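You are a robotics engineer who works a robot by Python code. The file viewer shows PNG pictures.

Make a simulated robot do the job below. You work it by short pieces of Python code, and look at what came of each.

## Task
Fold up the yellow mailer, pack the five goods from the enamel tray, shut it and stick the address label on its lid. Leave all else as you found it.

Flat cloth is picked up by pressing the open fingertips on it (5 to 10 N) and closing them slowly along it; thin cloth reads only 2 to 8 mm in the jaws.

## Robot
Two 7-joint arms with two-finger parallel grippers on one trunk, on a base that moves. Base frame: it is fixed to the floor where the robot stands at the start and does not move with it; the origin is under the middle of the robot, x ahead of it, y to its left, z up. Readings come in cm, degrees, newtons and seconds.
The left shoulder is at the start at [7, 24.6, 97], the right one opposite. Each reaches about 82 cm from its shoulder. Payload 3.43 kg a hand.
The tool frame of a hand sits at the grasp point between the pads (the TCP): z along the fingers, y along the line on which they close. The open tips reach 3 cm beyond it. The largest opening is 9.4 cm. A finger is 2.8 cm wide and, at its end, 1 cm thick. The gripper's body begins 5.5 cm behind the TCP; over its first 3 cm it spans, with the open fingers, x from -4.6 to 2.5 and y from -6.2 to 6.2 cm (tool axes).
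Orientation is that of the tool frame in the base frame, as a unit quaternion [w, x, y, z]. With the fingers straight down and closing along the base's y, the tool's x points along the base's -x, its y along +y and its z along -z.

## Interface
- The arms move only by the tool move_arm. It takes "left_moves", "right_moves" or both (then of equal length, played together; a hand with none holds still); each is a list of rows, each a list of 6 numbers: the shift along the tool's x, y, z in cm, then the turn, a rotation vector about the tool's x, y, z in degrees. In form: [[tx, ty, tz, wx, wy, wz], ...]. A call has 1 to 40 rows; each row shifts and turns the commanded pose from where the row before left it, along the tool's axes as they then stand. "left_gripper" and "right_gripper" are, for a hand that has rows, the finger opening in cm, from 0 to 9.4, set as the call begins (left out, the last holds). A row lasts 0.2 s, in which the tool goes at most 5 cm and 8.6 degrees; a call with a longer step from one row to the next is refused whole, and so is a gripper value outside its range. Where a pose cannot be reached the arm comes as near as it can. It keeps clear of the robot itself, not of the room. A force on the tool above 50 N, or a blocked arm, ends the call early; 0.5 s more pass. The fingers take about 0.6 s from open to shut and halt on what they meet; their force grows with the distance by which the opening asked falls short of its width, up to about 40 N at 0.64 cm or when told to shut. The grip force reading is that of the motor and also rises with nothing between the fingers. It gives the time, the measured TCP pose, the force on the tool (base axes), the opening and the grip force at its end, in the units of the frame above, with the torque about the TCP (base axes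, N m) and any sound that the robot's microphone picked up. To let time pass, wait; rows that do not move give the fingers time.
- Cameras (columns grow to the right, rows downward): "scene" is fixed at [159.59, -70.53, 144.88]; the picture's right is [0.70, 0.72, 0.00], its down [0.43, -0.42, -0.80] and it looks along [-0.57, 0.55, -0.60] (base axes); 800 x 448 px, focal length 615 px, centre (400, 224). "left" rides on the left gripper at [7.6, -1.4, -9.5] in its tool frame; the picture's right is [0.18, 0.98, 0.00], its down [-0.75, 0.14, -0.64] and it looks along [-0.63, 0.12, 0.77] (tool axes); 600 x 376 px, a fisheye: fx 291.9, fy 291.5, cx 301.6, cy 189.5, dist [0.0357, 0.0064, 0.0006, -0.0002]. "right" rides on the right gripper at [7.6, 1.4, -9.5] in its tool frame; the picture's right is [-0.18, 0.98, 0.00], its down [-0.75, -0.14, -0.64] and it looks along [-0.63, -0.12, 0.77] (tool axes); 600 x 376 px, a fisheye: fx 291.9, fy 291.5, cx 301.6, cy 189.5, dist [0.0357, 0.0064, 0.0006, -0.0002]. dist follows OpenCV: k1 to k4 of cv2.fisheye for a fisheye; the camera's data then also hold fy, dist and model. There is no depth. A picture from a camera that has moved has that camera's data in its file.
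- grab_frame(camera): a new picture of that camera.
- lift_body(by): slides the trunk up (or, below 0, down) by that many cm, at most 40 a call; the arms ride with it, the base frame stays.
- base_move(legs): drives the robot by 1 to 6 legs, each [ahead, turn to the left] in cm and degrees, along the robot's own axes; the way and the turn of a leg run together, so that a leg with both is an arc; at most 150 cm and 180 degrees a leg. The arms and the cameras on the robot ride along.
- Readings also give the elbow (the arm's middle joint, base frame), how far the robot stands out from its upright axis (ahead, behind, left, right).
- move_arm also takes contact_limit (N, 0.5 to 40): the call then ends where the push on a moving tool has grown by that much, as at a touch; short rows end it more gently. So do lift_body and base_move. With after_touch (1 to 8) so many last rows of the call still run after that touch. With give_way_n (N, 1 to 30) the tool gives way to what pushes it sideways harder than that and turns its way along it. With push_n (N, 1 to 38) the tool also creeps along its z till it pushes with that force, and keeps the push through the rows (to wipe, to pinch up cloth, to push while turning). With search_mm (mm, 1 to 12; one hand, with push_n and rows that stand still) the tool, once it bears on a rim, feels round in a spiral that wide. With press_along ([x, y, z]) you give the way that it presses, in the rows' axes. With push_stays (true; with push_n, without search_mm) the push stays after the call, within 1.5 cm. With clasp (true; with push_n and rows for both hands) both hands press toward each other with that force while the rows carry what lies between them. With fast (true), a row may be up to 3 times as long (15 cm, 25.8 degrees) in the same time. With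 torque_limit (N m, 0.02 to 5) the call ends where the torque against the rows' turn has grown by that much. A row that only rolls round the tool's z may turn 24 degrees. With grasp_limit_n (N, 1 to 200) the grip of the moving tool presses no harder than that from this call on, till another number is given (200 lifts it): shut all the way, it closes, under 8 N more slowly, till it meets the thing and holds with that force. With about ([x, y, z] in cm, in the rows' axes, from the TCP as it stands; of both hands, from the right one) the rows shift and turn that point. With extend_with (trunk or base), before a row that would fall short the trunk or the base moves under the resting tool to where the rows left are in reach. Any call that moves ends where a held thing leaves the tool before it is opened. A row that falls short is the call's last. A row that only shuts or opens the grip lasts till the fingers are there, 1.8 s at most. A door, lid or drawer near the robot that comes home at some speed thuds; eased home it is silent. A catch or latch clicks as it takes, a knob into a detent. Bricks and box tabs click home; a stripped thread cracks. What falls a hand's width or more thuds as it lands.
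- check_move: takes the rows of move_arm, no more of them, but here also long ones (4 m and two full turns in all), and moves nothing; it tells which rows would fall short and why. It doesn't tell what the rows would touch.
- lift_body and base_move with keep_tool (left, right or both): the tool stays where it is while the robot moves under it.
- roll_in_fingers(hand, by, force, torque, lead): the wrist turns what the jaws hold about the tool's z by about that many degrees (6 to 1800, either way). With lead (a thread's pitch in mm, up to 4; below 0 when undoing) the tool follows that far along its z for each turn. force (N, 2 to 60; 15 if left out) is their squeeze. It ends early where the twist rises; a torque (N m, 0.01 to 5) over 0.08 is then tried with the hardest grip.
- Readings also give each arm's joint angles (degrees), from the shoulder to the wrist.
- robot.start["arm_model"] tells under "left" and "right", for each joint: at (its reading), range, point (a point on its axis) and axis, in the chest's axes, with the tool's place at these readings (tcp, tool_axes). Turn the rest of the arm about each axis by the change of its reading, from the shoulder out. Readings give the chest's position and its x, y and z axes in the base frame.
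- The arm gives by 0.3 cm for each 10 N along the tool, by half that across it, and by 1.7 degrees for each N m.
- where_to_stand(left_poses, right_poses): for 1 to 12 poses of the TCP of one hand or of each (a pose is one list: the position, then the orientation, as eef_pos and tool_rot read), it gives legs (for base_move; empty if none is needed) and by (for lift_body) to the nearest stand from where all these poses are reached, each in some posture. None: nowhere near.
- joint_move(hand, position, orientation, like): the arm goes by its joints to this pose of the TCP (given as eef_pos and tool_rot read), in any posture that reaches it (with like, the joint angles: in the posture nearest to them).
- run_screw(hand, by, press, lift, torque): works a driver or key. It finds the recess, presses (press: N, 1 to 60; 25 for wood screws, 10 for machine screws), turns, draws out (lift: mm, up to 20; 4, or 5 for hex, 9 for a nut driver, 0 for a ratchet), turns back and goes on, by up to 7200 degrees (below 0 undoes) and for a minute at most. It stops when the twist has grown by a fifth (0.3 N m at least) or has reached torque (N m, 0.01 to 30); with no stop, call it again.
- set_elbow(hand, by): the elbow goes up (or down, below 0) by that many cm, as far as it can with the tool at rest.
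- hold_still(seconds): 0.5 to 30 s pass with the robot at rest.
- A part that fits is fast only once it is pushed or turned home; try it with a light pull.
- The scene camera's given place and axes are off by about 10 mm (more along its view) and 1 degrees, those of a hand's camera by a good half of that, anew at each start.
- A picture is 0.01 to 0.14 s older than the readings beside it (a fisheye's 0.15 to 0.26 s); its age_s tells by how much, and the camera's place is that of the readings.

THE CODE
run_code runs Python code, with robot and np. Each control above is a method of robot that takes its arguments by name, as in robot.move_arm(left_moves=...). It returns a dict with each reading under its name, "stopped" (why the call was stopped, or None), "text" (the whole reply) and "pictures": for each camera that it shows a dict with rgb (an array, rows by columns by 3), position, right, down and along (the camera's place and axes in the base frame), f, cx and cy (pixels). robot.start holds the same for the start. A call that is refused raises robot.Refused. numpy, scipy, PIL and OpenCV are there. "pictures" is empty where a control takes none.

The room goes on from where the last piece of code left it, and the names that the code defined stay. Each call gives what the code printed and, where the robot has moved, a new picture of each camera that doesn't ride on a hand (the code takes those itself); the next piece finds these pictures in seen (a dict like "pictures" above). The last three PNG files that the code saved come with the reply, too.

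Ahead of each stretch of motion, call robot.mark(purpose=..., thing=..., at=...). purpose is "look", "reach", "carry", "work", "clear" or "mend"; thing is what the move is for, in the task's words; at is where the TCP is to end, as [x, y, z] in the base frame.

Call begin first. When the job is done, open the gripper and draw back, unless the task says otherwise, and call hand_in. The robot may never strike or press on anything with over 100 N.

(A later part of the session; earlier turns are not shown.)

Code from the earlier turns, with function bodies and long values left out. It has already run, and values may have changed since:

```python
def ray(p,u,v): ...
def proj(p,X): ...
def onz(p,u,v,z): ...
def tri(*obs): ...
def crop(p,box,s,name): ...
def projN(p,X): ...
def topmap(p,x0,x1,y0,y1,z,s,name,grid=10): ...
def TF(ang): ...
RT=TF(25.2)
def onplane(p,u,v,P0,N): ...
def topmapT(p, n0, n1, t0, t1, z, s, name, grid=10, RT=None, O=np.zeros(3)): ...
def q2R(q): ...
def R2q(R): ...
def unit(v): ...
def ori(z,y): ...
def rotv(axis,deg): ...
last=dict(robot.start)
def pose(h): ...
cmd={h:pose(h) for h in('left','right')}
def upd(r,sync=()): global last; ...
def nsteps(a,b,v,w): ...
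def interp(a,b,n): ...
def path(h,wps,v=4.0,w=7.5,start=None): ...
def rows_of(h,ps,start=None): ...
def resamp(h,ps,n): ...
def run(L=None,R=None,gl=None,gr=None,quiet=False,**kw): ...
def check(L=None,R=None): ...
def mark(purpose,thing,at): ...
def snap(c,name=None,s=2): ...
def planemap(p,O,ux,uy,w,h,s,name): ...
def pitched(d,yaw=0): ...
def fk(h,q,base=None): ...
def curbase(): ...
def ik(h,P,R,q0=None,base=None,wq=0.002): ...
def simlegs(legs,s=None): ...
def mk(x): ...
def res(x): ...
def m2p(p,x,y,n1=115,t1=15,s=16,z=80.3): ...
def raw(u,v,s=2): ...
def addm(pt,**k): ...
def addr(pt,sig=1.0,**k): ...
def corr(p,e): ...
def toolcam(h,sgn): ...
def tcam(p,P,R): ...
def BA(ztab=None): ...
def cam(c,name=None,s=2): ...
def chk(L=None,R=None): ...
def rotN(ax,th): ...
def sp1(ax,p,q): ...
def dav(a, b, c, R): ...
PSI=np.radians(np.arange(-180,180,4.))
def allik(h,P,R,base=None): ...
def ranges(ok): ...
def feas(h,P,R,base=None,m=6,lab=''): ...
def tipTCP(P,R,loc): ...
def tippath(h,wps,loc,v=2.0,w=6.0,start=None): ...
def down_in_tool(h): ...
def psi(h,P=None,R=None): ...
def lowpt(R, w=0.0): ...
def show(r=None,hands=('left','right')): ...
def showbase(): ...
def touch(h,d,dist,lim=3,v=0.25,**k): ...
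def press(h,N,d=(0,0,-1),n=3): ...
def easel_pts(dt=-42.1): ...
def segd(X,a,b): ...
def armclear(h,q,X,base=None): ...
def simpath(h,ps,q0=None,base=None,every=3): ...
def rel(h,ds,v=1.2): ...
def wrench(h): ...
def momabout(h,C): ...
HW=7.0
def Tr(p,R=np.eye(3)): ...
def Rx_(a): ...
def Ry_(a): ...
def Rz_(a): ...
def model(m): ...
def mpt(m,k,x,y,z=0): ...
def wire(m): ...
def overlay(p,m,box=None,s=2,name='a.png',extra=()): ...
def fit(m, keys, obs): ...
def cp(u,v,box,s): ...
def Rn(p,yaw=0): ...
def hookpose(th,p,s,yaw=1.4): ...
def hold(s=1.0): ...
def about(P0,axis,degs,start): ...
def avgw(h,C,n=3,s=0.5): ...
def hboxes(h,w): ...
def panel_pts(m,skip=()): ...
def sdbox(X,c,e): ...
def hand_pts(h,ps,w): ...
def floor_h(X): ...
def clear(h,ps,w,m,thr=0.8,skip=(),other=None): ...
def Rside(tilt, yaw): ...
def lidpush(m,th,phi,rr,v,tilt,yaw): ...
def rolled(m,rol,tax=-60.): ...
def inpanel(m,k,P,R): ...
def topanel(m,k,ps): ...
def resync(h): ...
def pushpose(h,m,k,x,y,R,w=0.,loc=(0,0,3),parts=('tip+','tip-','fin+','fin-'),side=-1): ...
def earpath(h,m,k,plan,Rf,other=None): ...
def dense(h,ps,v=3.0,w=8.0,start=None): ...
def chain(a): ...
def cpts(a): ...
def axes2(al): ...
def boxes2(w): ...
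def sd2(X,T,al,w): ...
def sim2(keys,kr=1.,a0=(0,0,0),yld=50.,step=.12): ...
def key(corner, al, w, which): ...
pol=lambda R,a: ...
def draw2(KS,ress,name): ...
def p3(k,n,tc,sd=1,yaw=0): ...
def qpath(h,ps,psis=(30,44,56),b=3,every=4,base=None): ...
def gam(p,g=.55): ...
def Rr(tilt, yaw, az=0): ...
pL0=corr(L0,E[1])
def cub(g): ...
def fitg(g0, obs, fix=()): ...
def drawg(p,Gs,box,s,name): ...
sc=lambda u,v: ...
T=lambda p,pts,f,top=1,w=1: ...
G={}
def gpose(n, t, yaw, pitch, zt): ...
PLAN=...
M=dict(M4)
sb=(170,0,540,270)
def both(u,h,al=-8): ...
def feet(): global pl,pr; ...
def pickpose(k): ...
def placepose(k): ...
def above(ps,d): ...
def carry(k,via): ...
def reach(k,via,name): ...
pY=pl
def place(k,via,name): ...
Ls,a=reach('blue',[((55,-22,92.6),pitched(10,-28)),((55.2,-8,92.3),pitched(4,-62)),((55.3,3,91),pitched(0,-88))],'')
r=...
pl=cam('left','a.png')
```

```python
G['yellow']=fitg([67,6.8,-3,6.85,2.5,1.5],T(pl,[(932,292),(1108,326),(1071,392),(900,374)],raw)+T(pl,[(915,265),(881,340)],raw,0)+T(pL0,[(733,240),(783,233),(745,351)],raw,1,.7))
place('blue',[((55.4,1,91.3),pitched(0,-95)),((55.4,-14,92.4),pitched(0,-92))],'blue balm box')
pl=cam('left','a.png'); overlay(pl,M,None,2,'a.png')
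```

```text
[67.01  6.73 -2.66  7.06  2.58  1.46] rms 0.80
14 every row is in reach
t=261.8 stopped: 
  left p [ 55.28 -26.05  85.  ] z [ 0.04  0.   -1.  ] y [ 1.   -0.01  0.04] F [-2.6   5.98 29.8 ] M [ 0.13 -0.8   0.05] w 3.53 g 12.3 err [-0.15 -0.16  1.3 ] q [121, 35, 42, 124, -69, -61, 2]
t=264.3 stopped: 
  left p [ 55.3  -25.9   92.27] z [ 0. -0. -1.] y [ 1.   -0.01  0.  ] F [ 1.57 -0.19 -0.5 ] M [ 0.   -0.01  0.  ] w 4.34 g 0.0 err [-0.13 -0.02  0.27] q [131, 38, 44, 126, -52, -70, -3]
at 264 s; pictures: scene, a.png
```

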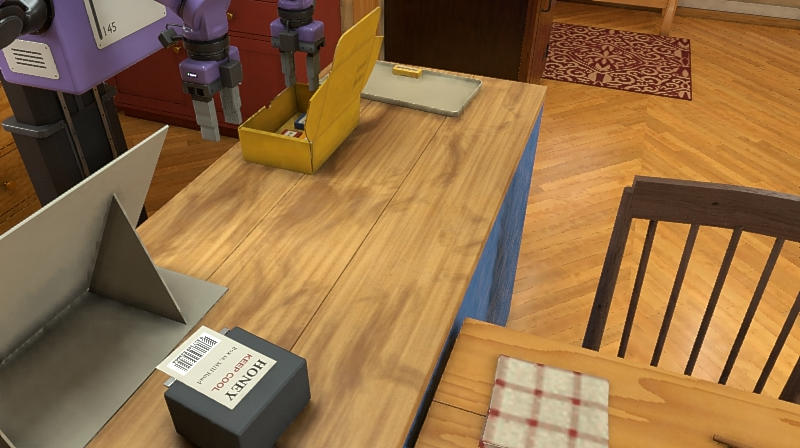

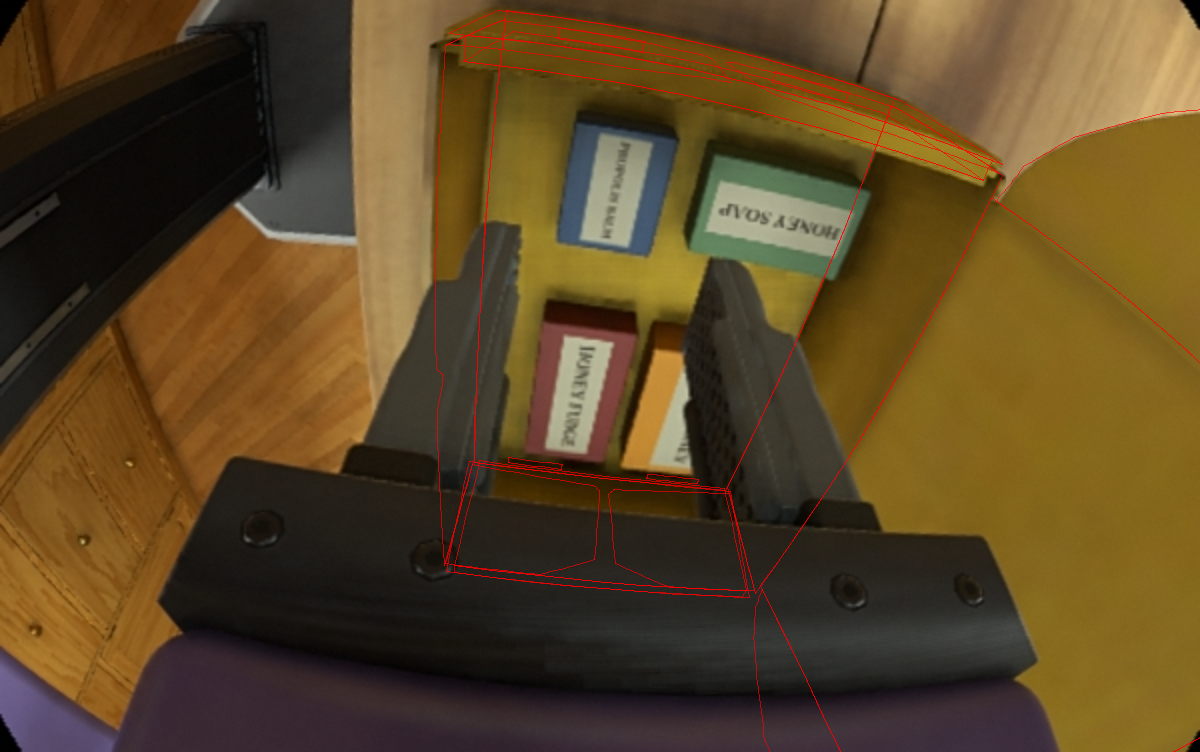

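```python
GB={}
GB['blue']=fitg([55.4,-25.9,90,4.75,3.5,1.4],T(pl,[(575,121),(677,137),(648,256),(559,244)],raw)+T(pl,[(580,111),(675,126)],raw,0),fix=(5,))
GB['green']=fitg([61.6,-25.7,0,6.1,3.9,1.6],T(pl,[(714,155),(870,190),(836,279),(689,251)],raw)+T(pl,[(709,141),(685,232)],raw,0),fix=(5,))
GB['red']=fitg([56.1,-35.9,90,7.95,3.75,1.8],T(pl,[(543,322),(637,331),(603,464),(527,457)],raw)+T(pl,[(547,301),(635,311)],raw,0),fix=(5,))
for k,g in GB.items(): C=cub(g); print(k,np.round(C[:,:2].min(0)-[M['n'],M['t']],2),np.round(C[:,:2].max(0)-[M['n'],M['t']],2))
print(onz(pl,*raw(652,322),80.2)@RT-[M['n'],M['t'],0])
```

```text
[ 55.66 -26.32  90.11   4.8    3.47   1.4 ] rms 0.52
[ 61.88 -26.13   0.4    6.16   3.89   1.6 ] rms 0.36
[ 55.66 -36.14  90.16   8.08   3.82   1.8 ] rms 0.69
blue [-4.18  3.28] [-0.69  8.08]
green [0.69 3.9 ] [6.88 7.84]
red [-4.35 -8.19] [-0.52 -0.1 ]
[ 0.36 -0.61 80.2 ]
at 264 s; pictures: none, as the robot has not moved
```

```python
PLAN['yellow']=(-92.7,0,7.0,8.7,(0.9,1.75),-90)
Ls,a=reach('yellow',[((57,-13,92.4),pitched(0,-91)),((63,1,91),pitched(0,-92))],'')
mark('reach','yellow beeswax box',a[0])
r=run(L=Ls,gl=8.7,quiet=True)
if not r['stopped']: r=run(L=[a]*2,gl=0,quiet=True)
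show(hands=('left',))
if 6.5<last['left_gripper_width']<7.5:
    Ls,b=carry('yellow',[((63,1,91.3),pitched(0,-92)),((58.8,-12,92.4),pitched(0,-91)),((58.8,-24,92.4),pitched(0,-90))])
    mark('carry','yellow beeswax box',b[0])
    r=run(L=Ls[:-2]+[Ls[-3]],quiet=True); show(hands=('left',))
pl=cam('left','a.png'); drawg(pl,GB.values(),(150,0,450,270),4,'a.png')
```

```text
11 every row is in reach
t=269.5 stopped: 
  left p [67.05  6.76 83.87] z [ 0. -0. -1.] y [ 1.   -0.05  0.  ] F [-1.03 -0.07  1.3 ] M [-0.01  0.03  0.02] w 6.94 g 11.6 err [0.04 0.02 0.17] q [116, 62, 36, 82, -52, -73, -64]
16 every row is in reach
t=273.2 stopped: 
  left p [ 58.96 -30.37  85.87] z [ 0.  0. -1.] y [ 1.   -0.01  0.  ] F [-0.21 -0.45 -0.6 ] M [-0.06  0.01  0.  ] w 6.94 g 12.0 err [-0.05 -0.12 -0.03] q [119, 25, 45, 113, -57, -62, -3]
at 273 s; pictures: scene, a.png
```

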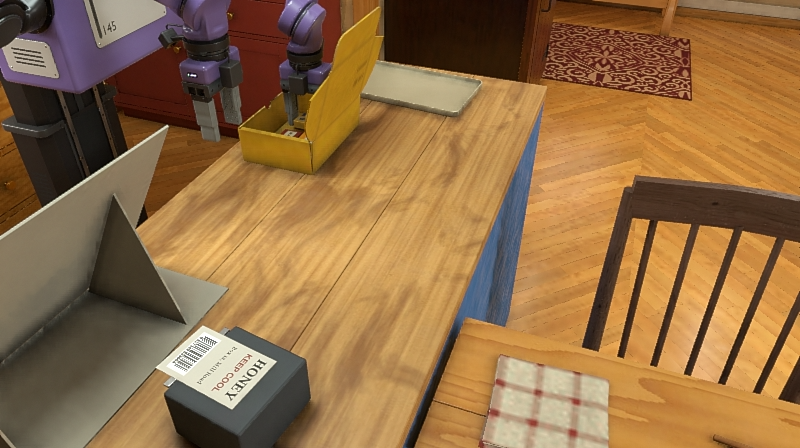

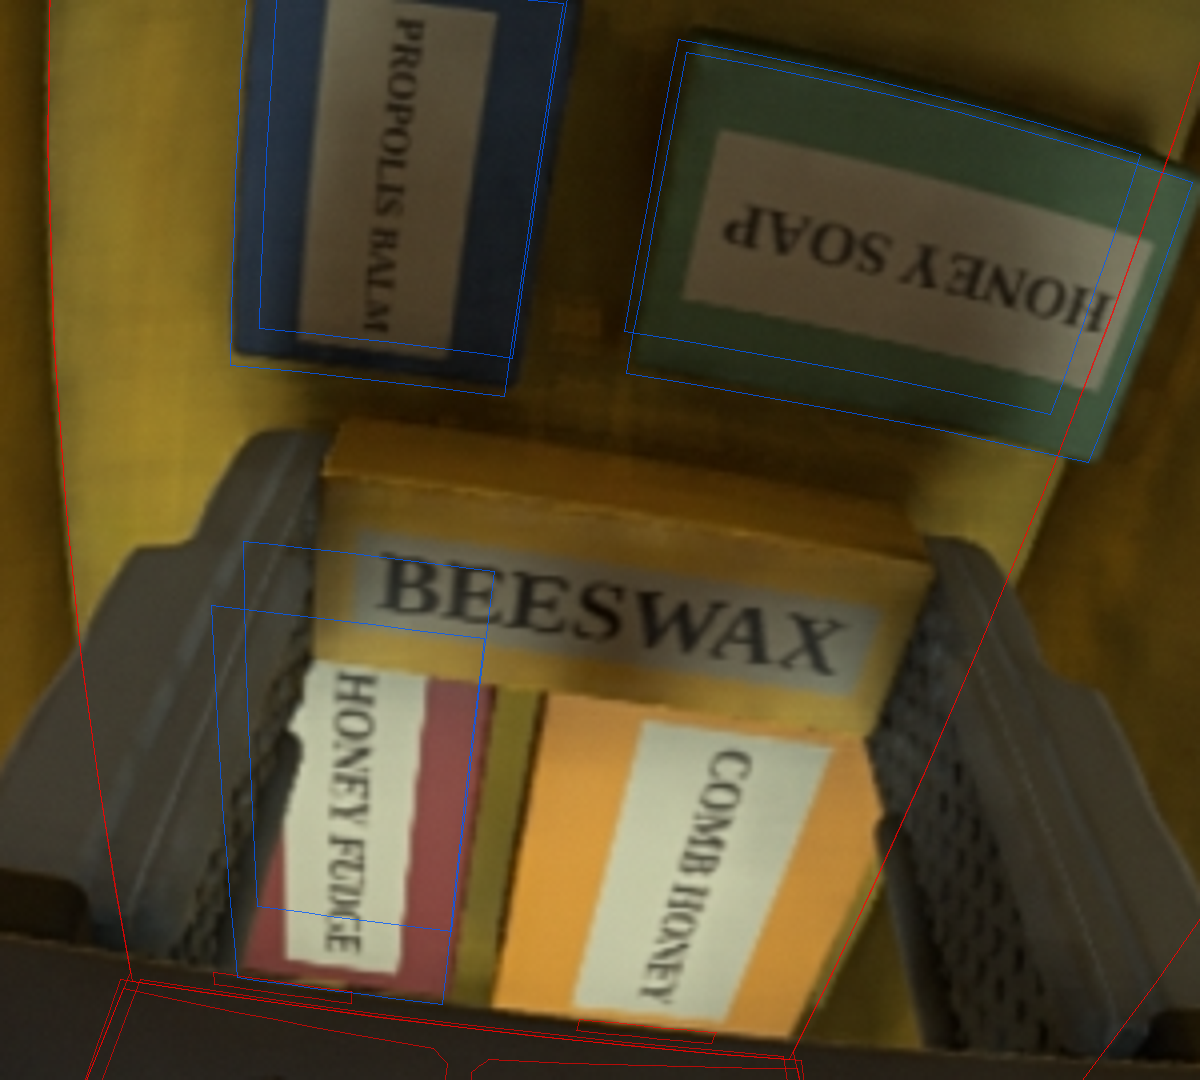

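```python
bx=(150,0,450,270)
e1=onz(pl,*cp(345,422,bx,4),82.25)@RT; e2=onz(pl,*cp(312,660,bx,4),83.7)@RT; e3=onz(pl,*cp(235,352,bx,4),81.6)@RT
print(e1,e2,e3)
dt=((e3[1]+(e3[1]-3.4))/2)-(e1[1]+e2[1])/2; print('shift',dt)
b=(b[0]+[0,np.clip(dt,-.35,.35),.08],b[1])
r=run(L=path('left',[b],v=.6)+[b],contact_limit=5,quiet=True); show(hands=('left',))
if pose('left')[0][2]<84.2:
    mark('clear','yellow beeswax box',above(b,8.3)[0])
    r=run(L=[cmd['left']]+path('left',[above(b,8.4)],v=4.2),gl=7.8,quiet=True); show(hands=('left',))
pl=cam('left','a.png'); pr=cam('right','c.png'); ps_=cam('scene'); overlay(ps_,M,sb,4,'b.png')
```

```text
[ 55.54 -29.06  82.25] [ 55.51 -31.61  83.7 ] [ 53.98 -28.56  81.6 ]
shift 0.07337511857017631
t=274.5 stopped: 
  left p [ 58.99 -30.26  83.87] z [ 0.  0. -1.] y [ 1.   -0.01  0.  ] F [-0.28  0.35 -0.5 ] M [-0.03 -0.01  0.01] w 6.94 g 11.9 err [-0.02 -0.08  0.09] q [117, 24, 44, 112, -60, -60, -3]
t=275.9 stopped: 
  left p [ 58.98 -30.24  91.96] z [ 0. -0. -1.] y [ 1.   -0.01  0.  ] F [ 0.31 -0.04  0.  ] M [-0.01 -0.02  0.02] w 7.84 g 0.1 err [-0.03 -0.06 -0.22] q [126, 28, 49, 115, -48, -69, -4]
at 276 s; pictures: scene, a.png, c.png, b.png
```

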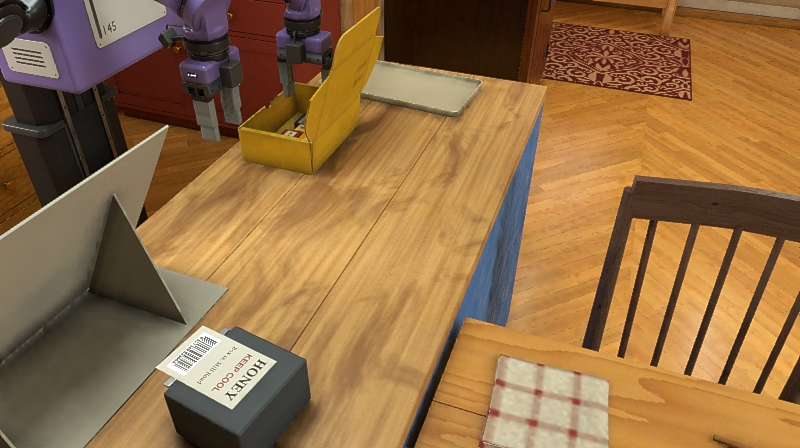

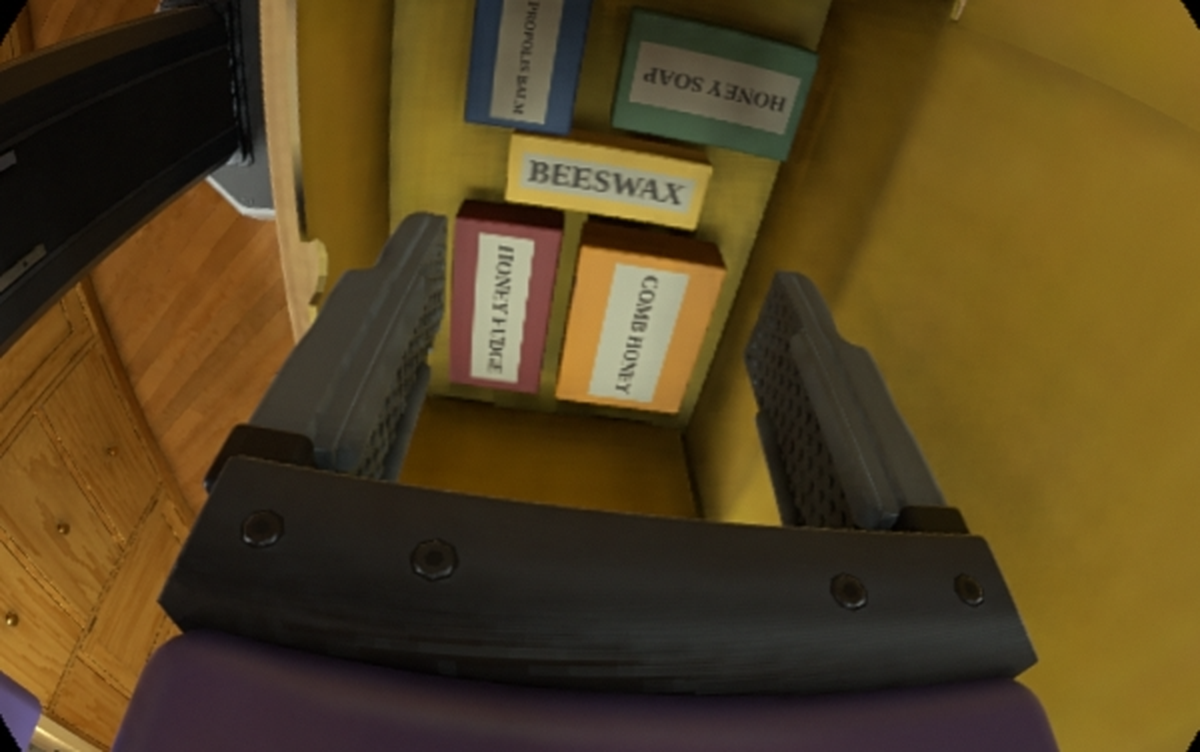

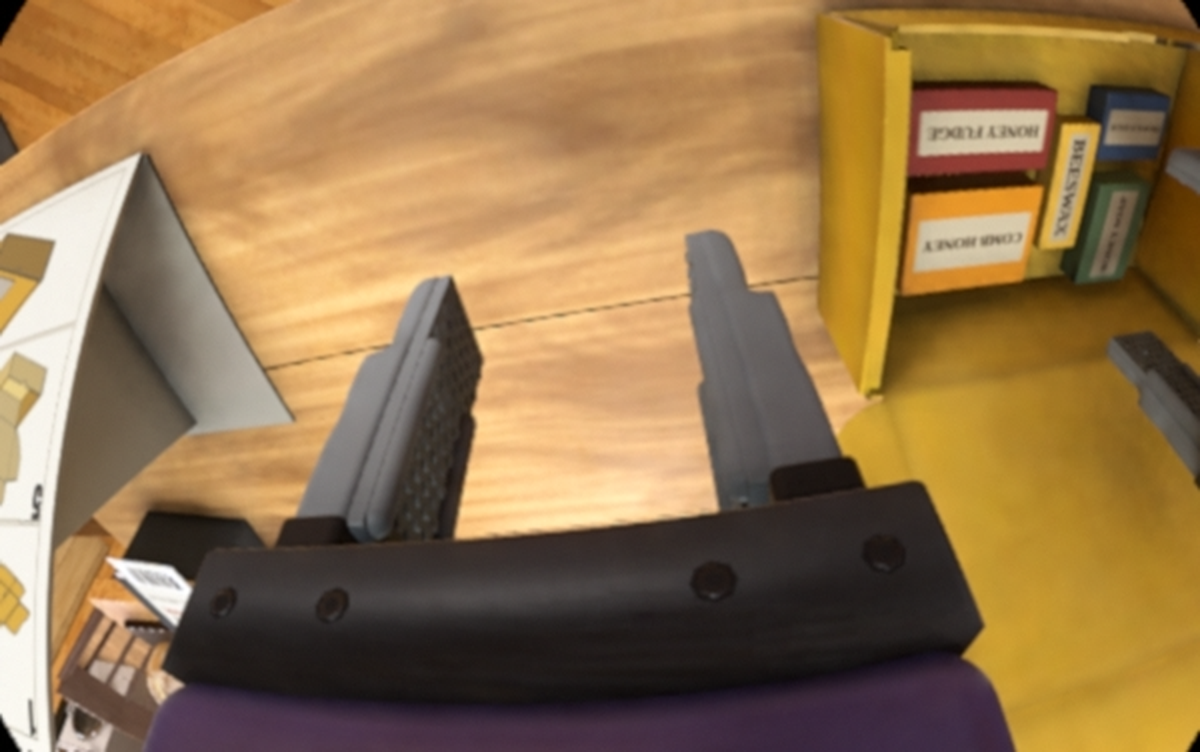

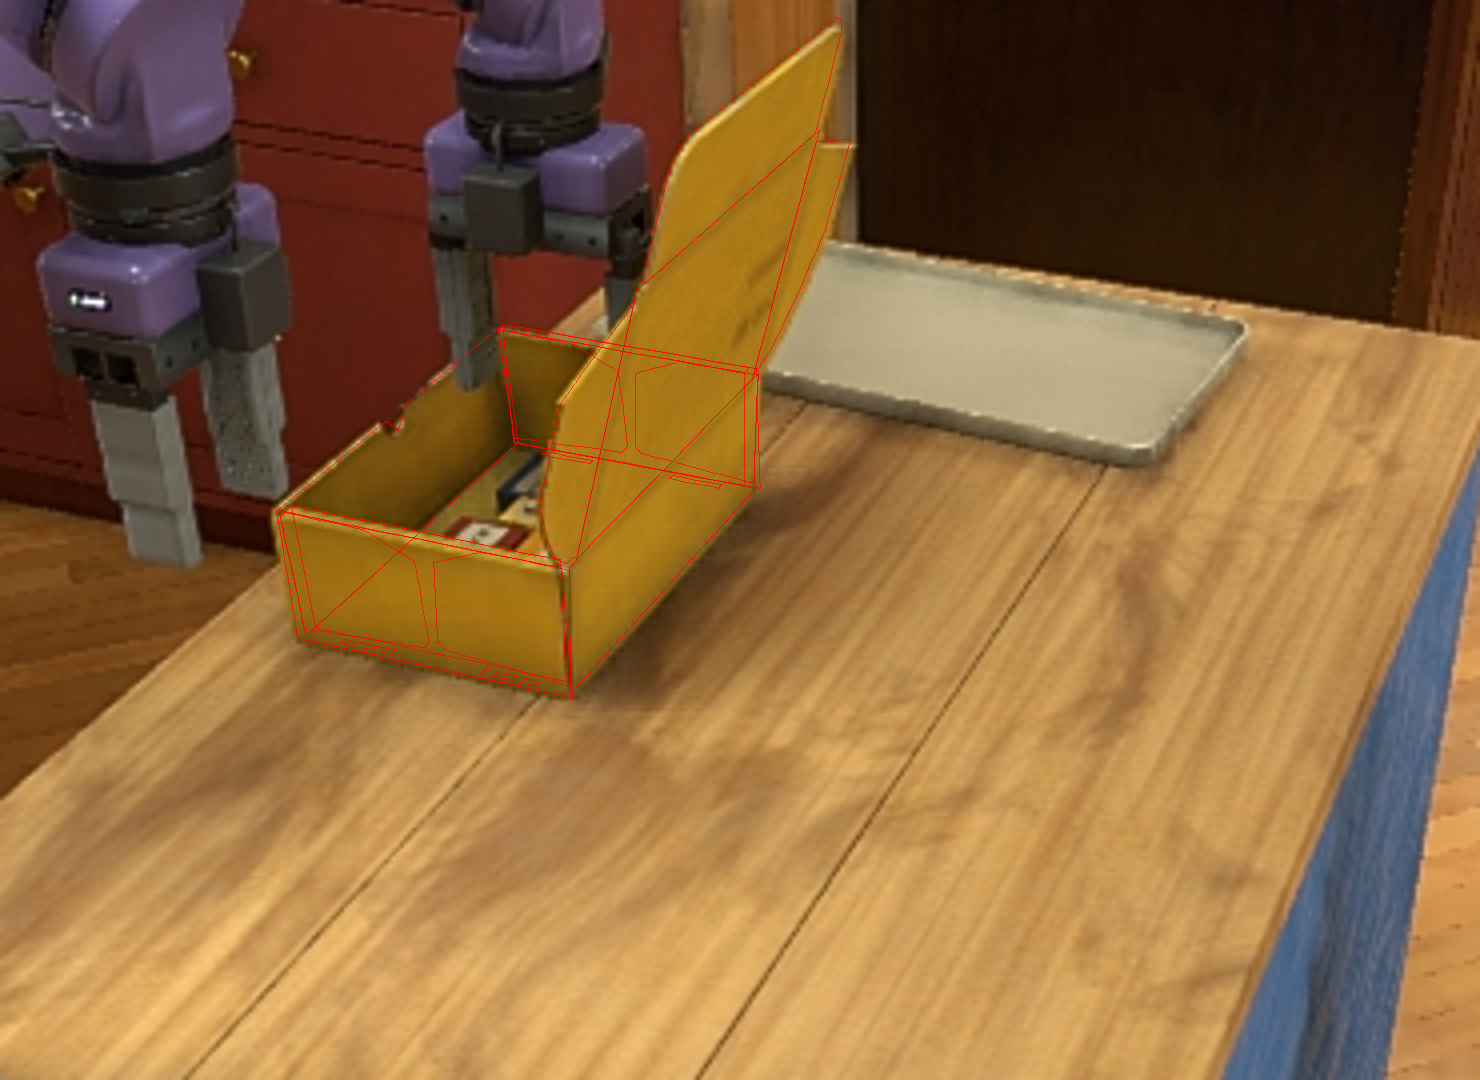

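```python
def lidm(m,lam,**kw):
    d=dict(m,**kw); d['lid']=180-lam-d['B']; return d
def wgrip(m,sd,beta=57,x=3.7,s=9.8,back=0.):
    k='wL' if sd>0 else 'wR'; es=np.array([0,-sd,0.]); ex=np.array([1.,0,0]); b=np.radians(beta)
    z=-(np.cos(b)*ex+np.sin(b)*es); xx=np.sin(b)*ex-np.cos(b)*es; R=np.stack([xx,np.cross(z,xx),z],1)
    return inpanel(m,k,x*ex+s*es+[0,0,-.1]-z*(3+back),R)
def tgrip(m,beta=25,x=3.0,y=-7.7,back=0.):
    b=np.radians(beta); z=np.array([-np.sin(b),np.cos(b),0]); xx=np.array([np.cos(b),np.sin(b),0]); R=np.stack([xx,np.cross(z,xx),z],1)
    return inpanel(m,'tuck',np.array([x,y,-.1])-z*(3+back),R)
print('lam now',180-M['B']-M['lid'])
print('TUCK')
for tau in (0,35,70,102):
    m=dict(M,tuck=tau); ps=tgrip(m); print(tau,ps[0],clear('right',ps,.2,m,thr=1.2,skip=('tuck',))); feas('right',*ps)
print('WINGS')
for lam,th,dn in ((106,0,0),(106,45,0),(100,92,0),(75,92,2),(58,92,5),(44,92,8)):
    m=lidm(M,lam,tuck=55,wL=th,wR=th,n=M['n']+dn,B=86 if lam>90 else 89); a=wgrip(m,1); b=wgrip(m,-1)
    print(lam,th,a[0],a[1][:,2],clear('left',a,.2,m,thr=1.0,skip=('wL',),other=('right',b,.2)))
    feas('left',*a,lab=' L'); feas('right',*b,lab=' R')
```

```text
lam now 106.0
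TUCK
0 [ 70.98 -42.49 105.  ] 
  | b2 psi -16..32,72..132 q[80, 41, 103, 87, 120, 68, -66] | b3 psi -16..120 q[116, 34, 53, 87, 24, -59, 118]
35 [ 68.41 -42.47 105.  ] 
  | b1 psi 56..64 q[-56, 138, -132, 106, 20, -30, 74] | b2 psi 20..48,76..128 q[81, 51, 99, 106, 114, 43, -76] | b3 psi -12..128 q[103, 50, 74, 106, -22, -33, 107]
70 [ 66.31 -42.46 103.52] 
  | b0 psi 60..64 q[-55, 134, -137, 120, -107, 18, 142] | b1 psi 60..64 q[-55, 134, -137, 120, 82, -18, -29] | b2 psi -12..68,80..124 q[81, 58, 92, 120, 104, 15, -86] | b3 psi -12..124 q[94, 57, 77, 120, -48, -8, 82]
102 [ 65.45 -42.46 101.33] 
  | b2 psi -12..124 q[93, 56, 67, 122, -93, 20, 78] | b3 psi -4..124 q[87, 58, 74, 122, 94, -16, -94]
WINGS
106 0 [ 69.39 -16.47  98.99] [-0.23 -0.54 -0.81] 
 L  | b0 psi 56..56 q[-58, 138, -138, 78, 129, 93, 76] | b1 psi 56..56 q[-58, 138, -138, 78, 5, -93, -48] | b2 psi 28..124 q[102, 51, 74, 78, 103, 104, 83] | b3 psi -36..124 q[106, 50, 68, 78, -10, -102, -35]
 R  | b2 psi -16..-12,40..132 q[97, 38, 83, 84, 104, 87, 111] | b3 psi -16..132 q[97, 38, 83, 84, -25, -87, -18]
106 45 [ 65.73 -17.95 100.04] [ 0.14 -0.39 -0.91] 
 L  | b0 psi 68..76 q[-50, 120, -130, 109, 101, 71, 152] | b1 psi 68..76 q[-50, 120, -130, 109, -39, -71, 11] | b2 psi -20..-4,32..116 q[146, 50, 29, 109, 121, 60, 147] | b3 psi -20..116 q[102, 66, 83, 109, -47, -85, 22]
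 R  | b2 psi -12..0,28..32,124..132 q[158, -10, 13, 109, -152, 44, 115] | b3 psi -12..132 q[106, 43, 79, 109, -57, -73, 45]
100 92 [ 62.76 -21.86 100.24] [ 0.39  0.02 -0.92] bump|tuck:0.6 body|tuck:0.7
 L  | b0 psi 56..72 q[-44, 129, -130, 126, 68, 76, -131] | b1 psi 56..72 q[-44, 129, -130, 126, -69, -76, 92] | b2 psi 20..112 q[131, 53, 55, 126, 64, 80, -132] | b3 psi 20..120 q[106, 59, 82, 126, -72, -97, 99]
 R  | b2 psi 0..116 q[103, 26, 85, 113, 45, 105, -122] | b3 psi 0..120 q[107, 26, 82, 113, -68, -101, 123]
75 92 [ 59.17 -21.83  97.71] [ 0.74  0.02 -0.67] bump|tuck:0.6 body|tuck:0.7
 L out of reach
 R  | b2 psi -180..-172,4..120,160..176 q[103, 23, 76, 130, 11, 115, -104] | b3 psi 4..172 q[74, 25, 97, 130, -97, -139, 148]
58 92 [ 59.46 -21.82  94.82] [ 0.91  0.01 -0.42] bump|tuck:0.6 body|tuck:0.7
 L out of reach
 R  | b2 psi 16..164 q[101, 16, 64, 130, -17, 126, -99] | b3 psi -172..-156,84..136 q[53, 24, 96, 130, -138, -137, 136]
44 92 [ 60.94 -21.81  91.92] [ 0.98  0.01 -0.19] bump|tuck:0.6 body|tuck:0.7
 L  | b2 psi 0..128 q[70, 65, 68, 141, -58, 96, -102] | b3 psi 0..32 q[128, -2, 13, 141, -133, -113, -148]
 R  | b2 psi -180..-148,32..176 q[49, 26, 89, 124, -75, 125, -135] | b3 psi -180..-148,32..48,92..112,156..176 q[-2, 9, 127, 124, 142, -79, 80]
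at 276 s; pictures: none, as the robot has not moved
```

```python
b0_=curbase(); print(b0_)
def hgrip(m,lam,w=8.3,y=-5.,inc=42,hb=1.8):
    # right hand astride the lid's hinge: rear pad corner on the back wall, front pad corner on the lid
    mm=lidm(m,lam); Bk=mpt(mm,'B',HW-hb,y,-.2)
    ss=np.linspace(3,12,200); As=np.array([mpt(mm,'lid',s,y,-.2) for s in ss]); A=As[np.argmin(abs(np.linalg.norm(As-Bk,axis=1)-w))]
    yy=unit(Bk-A); zin=np.cross([0,1.,0],yy); zin=zin*np.sign(-zin[2]); z=np.sin(np.radians(inc))*zin+np.cos(np.radians(inc))*np.array([0,1.,0])
    return (A+Bk)/2,z,yy
for dz,dnE in ((0,12),(6,8),(12,4),(12,8)):
    base=(b0_[0],b0_[1],b0_[2],b0_[3]+dz); print('=== trunk +%d slide %d'%(dz,dnE))
    for lam,th,f in ((106,0,0),(100,92,.1),(75,92,.55),(58,92,.85),(44,92,1)):
        m=lidm(M,lam,tuck=55,wL=th,wR=th,n=M['n']+f*dnE,B=86 if lam>90 else 89); a=wgrip(m,1,60,3.8,9.7); b=wgrip(m,-1,60,3.8,9.7)
        o=''
        for h,ps in (('left',a),('right',b)):
            r_=allik(h,*ps,base)
            if r_ is None: o+=' | out'; continue
            q,mg,elb=r_; k=np.argmin(abs(np.degrees(PSI)-60)); o+=' | psi %s q60 %s'%(ranges(mg[3]>6),np.round(q[3,k]).astype(int).tolist())
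        print(lam,o)
    for lam in (44,20):
        c,z,yy=hgrip(dict(M,n=M['n']+dnE,B=89),lam)
        for sg in (1,-1):
            R=ori(z,sg*yy); feas('right',c-3*z,R,base,lab='  hinge %d cam %s'%(lam,np.round(R[:,0],1)))
```

```text
(np.float64(16.217291067952747), np.float64(-41.3504289024588), 1.6000000000000014, np.float64(112.95))
=== trunk +0 slide 12
106  | psi -36..124 q60 [120, 43, 47, 78, -1, -96, -44] | psi -16..136 q60 [116, 31, 55, 83, -7, -78, -32]
100  | psi 12..124 q60 [138, 46, 47, 122, -64, -73, 87] | psi -4..120 q60 [122, 21, 68, 108, -61, -84, 112]
75  | psi 4..120 q60 [137, 50, 39, 137, -111, -67, 117] | psi 0..176 q60 [118, 20, 64, 122, -94, -90, 140]
58  | psi -8..0,32..124 q60 [126, 48, 35, 139, -143, -79, 143] | psi -164..-164,44..140 q60 [111, 14, 58, 123, -112, -104, 159]
44  | psi -4..20 q60 [112, 44, 33, 135, -160, -97, 160] | psi -180..-164,76..108,164..176 q60 [103, 9, 51, 119, -121, -120, 175]
  hinge 44 cam [0.6 0.7 0.4] out of reach
  hinge 44 cam [-0.6 -0.7 -0.4] out of reach
  hinge 20 cam [0.4 0.7 0.6]  | b2 psi -16..0,52..144 q[78, 10, 90, 38, 112, 96, -85] | b3 psi -16..128 q[88, 7, 58, 38, 21, -92, 142]
  hinge 20 cam [-0.4 -0.7 -0.6]  | b2 psi -16..0,52..144 q[78, 10, 90, 38, 112, 96, 95] | b3 psi -16..144 q[78, 10, 90, 38, -10, -96, -27]
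=== trunk +6 slide 8
106  | psi -36..124 q60 [112, 44, 48, 77, -6, -89, -49] | psi -12..136 q60 [110, 30, 54, 83, -12, -72, -37]
100  | psi -12..124 q60 [131, 46, 45, 123, -76, -68, 91] | psi 0..136 q60 [117, 20, 63, 110, -70, -79, 115]
75  | psi 16..120 q60 [128, 48, 35, 140, -125, -70, 129] | psi 12..164 q60 [113, 16, 59, 124, -102, -91, 150]
58  | psi -4..12,48..84 q60 [115, 44, 31, 140, -151, -89, 154] | psi -172..-152,76..128 q60 [105, 8, 52, 123, -114, -110, 172]
44  | psi 0..32,128..132 q60 [100, 40, 30, 133, -163, -110, 171] | psi -180..-156,36..48,92..104,156..176 q60 [96, 1, 44, 117, -117, -130, -170]
  hinge 44 cam [0.6 0.7 0.4] out of reach
  hinge 44 cam [-0.6 -0.7 -0.4] out of reach
  hinge 20 cam [0.4 0.7 0.6]  | b2 psi -12..8,56..144 q[72, 17, 88, 52, 115, 84, -81] | b3 psi -12..136 q[85, 14, 60, 52, 11, -78, 135]
  hinge 20 cam [-0.4 -0.7 -0.6]  | b2 psi -12..8,56..144 q[72, 17, 88, 52, 115, 84, 99] | b3 psi -12..144 q[72, 17, 88, 52, -17, -84, -32]
=== trunk +12 slide 4
106  | psi -40..124 q60 [103, 43, 50, 75, -11, -84, -54] | psi -12..136 q60 [103, 29, 54, 80, -16, -67, -41]
100  | psi -8..128 q60 [122, 44, 43, 123, -88, -63, 97] | psi 8..164 q60 [111, 17, 59, 109, -80, -73, 119]
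75  | psi -4..0,32..124 q60 [117, 45, 32, 139, -138, -75, 140] | psi 36..156 q60 [106, 10, 53, 123, -109, -93, 159]
58  | psi 0..24,60..60 q60 [102, 40, 29, 137, -157, -99, 165] | psi -180..-148,92..120,176..176 q60 [98, 0, 45, 120, -115, -116, -177]
44  | psi 4..48,108..140 q60 [87, 34, 28, 128, -163, -122, -178] | psi -180..-152,48..72,104..108,148..176 q60 [88, -8, 37, 112, -111, -138, -156]
  hinge 44 cam [0.6 0.7 0.4] out of reach
  hinge 44 cam [-0.6 -0.7 -0.4] out of reach
  hinge 20 cam [0.4 0.7 0.6]  | b2 psi -8..12,60..144 q[63, 20, 91, 58, 111, 77, -79] | b3 psi -8..144 q[76, 18, 66, 58, -1, -70, 132]
  hinge 20 cam [-0.4 -0.7 -0.6]  | b2 psi -8..12,60..144 q[63, 20, 91, 58, 111, 77, 101] | b3 psi -8..144 q[63, 20, 91, 58, -25, -77, -36]
=== trunk +12 slide 8
106  | psi -40..124 q60 [103, 43, 50, 75, -11, -84, -54] | psi -12..136 q60 [103, 29, 54, 80, -16, -67, -41]
100  | psi -8..128 q60 [122, 44, 43, 122, -88, -63, 96] | psi 8..164 q60 [111, 17, 59, 109, -79, -73, 118]
75  | psi -8..-4,28..124 q60 [116, 45, 35, 135, -137, -72, 137] | psi 24..156 q60 [106, 11, 53, 119, -110, -89, 154]
58  | psi 0..16,56..56 q60 [102, 41, 32, 132, -158, -92, 159] | psi -180..-164,80..120,176..176 q60 [97, 4, 46, 116, -120, -109, 176]
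44  | psi 0..36,108..136 q60 [88, 36, 32, 123, -167, -111, 174] | psi -180..-160,40..56,96..100,148..176 q60 [88, -3, 39, 108, -122, -128, -168]
  hinge 44 cam [0.6 0.7 0.4] out of reach
  hinge 44 cam [-0.6 -0.7 -0.4] out of reach
  hinge 20 cam [0.4 0.7 0.6]  | b2 psi -16..4,56..144 q[65, 10, 91, 38, 110, 88, -89] | b3 psi -16..144 q[68, 10, 83, 38, -11, -86, 139]
  hinge 20 cam [-0.4 -0.7 -0.6]  | b2 psi -16..4,56..144 q[65, 10, 91, 38, 110, 88, 91] | b3 psi -16..144 q[65, 10, 91, 38, -19, -88, -38]
at 276 s; pictures: none, as the robot has not moved
```

```python
def flip(ps): return (ps[0],ps[1]@Rz_(180))
for beta in (10,25,45):
  for fl in (0,1):
    P=[tgrip(dict(M,tuck=t_),beta) for t_ in (0,34,68,102)]
    if fl: P=[flip(p) for p in P]
    print('beta',beta,'flip',fl,[clear('right',p,.2,dict(M,tuck=t_),thr=1.,skip=('tuck',)) for p,t_ in zip(P,(0,34,68,102))])
    qpath('right',P[:],psis=(25,50,75),every=1)
```

```text
beta 10 flip 0 ['', '', '', 'body|wR:0.7 bump|wR:0.8']
0 [ 70.77 -42.72 104.29]  | [129, 15, 19, 91, 88, -78, 85] m38 | [120, 31, 38, 91, 59, -62, 90] m50 | [98, 44, 70, 91, 21, -52, 110] m62
1 [ 68.71 -42.71 104.31]  | [135, 17, 17, 101, 93, -70, 41] m35 | [125, 34, 35, 101, 65, -52, 45] m44 | [101, 49, 68, 101, 20, -40, 69] m68
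2 [ 66.99 -42.7  103.18]  | [135, 17, 16, 109, 103, -70, -4] m34 | [126, 36, 33, 109, 77, -49, -4] m44 | [100, 52, 65, 109, 31, -31, 18] m69
3 [ 66.2  -42.7  101.27]  | [131, 17, 16, 110, 112, -76, -44] m39 | [121, 36, 32, 110, 87, -54, -48] m48 | [96, 53, 64, 110, 47, -33, -34] m74
3 [ 66.2  -42.7  101.27]  | [131, 17, 16, 110, 112, -76, -44] m39 | [121, 36, 32, 110, 87, -54, -48] m48 | [96, 53, 64, 110, 47, -33, -34] m74
beta 10 flip 1 ['', '', '', 'body|wR:0.7']
0 [ 70.77 -42.72 104.29]  | [129, 15, 19, 91, 88, -78, -95] m38 | [120, 31, 38, 91, 59, -62, -90] m50 | [98, 44, 70, 91, 21, -52, -70] m66
1 [ 68.71 -42.71 104.31]  | [135, 17, 17, 101, 93, -70, -139] m32 | [125, 34, 35, 101, 65, -52, -135] m37 | [101, 49, 68, 101, 20, -40, -111] m61
2 [ 66.99 -42.7  103.18]  | [135, 17, 16, 109, 103, -70, 176] m-3 | [126, 36, 33, 109, 77, -49, 176] m-3 | [100, 52, 65, 109, 31, -31, -162] m10
3 [ 66.2  -42.7  101.27]  | [131, 17, 16, 110, 112, -76, 136] m36 | [121, 36, 32, 110, 87, -54, 132] m39 | [96, 53, 64, 110, 47, -33, 146] m26
3 [ 66.2  -42.7  101.27]  | [131, 17, 16, 110, 112, -76, 136] m36 | [121, 36, 32, 110, 87, -54, 132] m39 | [96, 53, 64, 110, 47, -33, 146] m26
beta 25 flip 0 ['', '', '', '']
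0 [ 70.98 -42.49 105.  ]  | [133, 13, 21, 87, 70, -72, 98] m36 | [123, 28, 41, 87, 40, -61, 109] m46 | [103, 40, 72, 87, 3, -59, 131] m40
1 [ 68.48 -42.47 105.02]  | [143, 16, 19, 106, 80, -52, 45] m26 | [133, 34, 36, 106, 44, -35, 60] m37 | [108, 49, 68, 106, -14, -32, 102] m62
2 [ 66.4  -42.46 103.64]  | [144, 17, 17, 119, 112, -51, -18] m25 | [134, 37, 32, 119, 92, -28, -26] m35 | [107, 55, 64, 119, 6, -7, 34] m62
3 [ 65.45 -42.46 101.33]  | [135, 16, 17, 122, 133, -72, -62] m30 | [125, 36, 30, 122, 117, -50, -77] m44 | [99, 55, 60, 122, 100, -23, -91] m64
3 [ 65.45 -42.46 101.33]  | [135, 16, 17, 122, 133, -72, -62] m30 | [125, 36, 30, 122, 117, -50, -77] m44 | [99, 55, 60, 122, 100, -23, -91] m64
beta 25 flip 1 ['', '', '', '']
0 [ 70.98 -42.49 105.  ]  | [133, 13, 21, 87, 70, -72, -82] m36 | [123, 28, 41, 87, 40, -61, -71] m46 | [103, 40, 72, 87, 3, -59, -49] m62
1 [ 68.48 -42.47 105.02]  | [143, 16, 19, 106, 80, -52, -135] m26 | [133, 34, 36, 106, 44, -35, -120] m37 | [108, 49, 68, 106, -14, -32, -78] m62
2 [ 66.4  -42.46 103.64]  | [144, 17, 17, 119, 112, -51, 162] m10 | [134, 37, 32, 119, 92, -28, 155] m17 | [107, 55, 64, 119, 6, -7, -146] m25
3 [ 65.45 -42.46 101.33]  | [135, 16, 17, 122, 133, -72, 118] m30 | [125, 36, 30, 122, 117, -50, 103] m44 | [99, 55, 60, 122, 100, -23, 89] m64
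3 [ 65.45 -42.46 101.33]  | [135, 16, 17, 122, 133, -72, 118] m30 | [125, 36, 30, 122, 117, -50, 103] m44 | [99, 55, 60, 122, 100, -23, 89] m64
beta 45 flip 0 ['', '', '', '']
0 [ 71.22 -41.89 105.82]  | [134, 9, 26, 78, 47, -76, 121] m31 | [125, 22, 46, 78, 19, -72, 135] m37 | [106, 31, 75, 78, -10, -77, 154] m17
1 [ 68.22 -41.87 105.83]  | [151, 14, 25, 108, 45, -32, 74] m19 | [138, 31, 43, 108, -9, -28, 114] m31 | [113, 44, 73, 108, -50, -44, 149] m22
2 [ 65.73 -41.86 104.16]  | [153, 16, 25, 128, 147, -29, -54] m16 | [140, 35, 38, 128, -177, -19, -110] m-13 | [111, 51, 68, 128, -130, -30, -171] m1
3 [ 64.61 -41.86 101.39]  | [138, 10, 23, 132, 172, -79, -79] m-7 | [126, 31, 34, 132, 164, -66, -103] m0 | [101, 50, 58, 132, 161, -50, -134] m2
3 [ 64.61 -41.86 101.39]  | [138, 10, 23, 132, 172, -79, -79] m-7 | [126, 31, 34, 132, 164, -66, -103] m0 | [101, 50, 58, 132, 161, -50, -134] m2
beta 45 flip 1 ['', '', '', '']
0 [ 71.22 -41.89 105.82]  | [134, 9, 26, 78, 47, -76, -59] m31 | [125, 22, 46, 78, 19, -72, -45] m44 | [106, 31, 75, 78, -9, -77, -26] m54
1 [ 68.22 -41.87 105.83]  | [151, 14, 25, 107, 45, -32, -106] m19 | [138, 31, 43, 107, -9, -28, -66] m31 | [113, 44, 73, 107, -50, -44, -31] m57
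2 [ 65.73 -41.86 104.16]  | [153, 16, 25, 128, 147, -29, 127] m16 | [140, 35, 38, 128, -177, -19, 70] m-13 | [111, 51, 68, 128, -130, -30, 9] m33
3 [ 64.61 -41.86 101.39]  | [138, 10, 23, 132, 172, -79, 101] m-7 | [126, 31, 34, 132, 164, -66, 77] m0 | [101, 50, 58, 132, 161, -50, 46] m2
3 [ 64.61 -41.86 101.39]  | [138, 10, 23, 132, 172, -79, 101] m-7 | [126, 31, 34, 132, 164, -66, 77] m0 | [101, 50, 58, 132, 161, -50, 46] m2
at 276 s; pictures: none, as the robot has not moved
```

```python
import inspect
print(M)
p=cam('scene','s_now.png')
```

```text
{'n': 58.1, 't': -32.0, 'z': 80.2, 'yaw': -0.3, 'pit': 0.0, 'rol': 0.0, 'F': 87.0, 'B': 86.0, 'lid': -12.0, 'tuck': 0.0, 'wL': 0.0, 'wR': 0.0, 'eFL': 90.0, 'eFR': 90.0, 'eBL': 90.0, 'eBR': 90.0, 'sL': 90.0, 'sR': 90.0, 'pL': 90.0, 'pR': 90.0, 'iL': 90.0, 'iR': 90.0}
at 276 s; pictures: s_now.png
```

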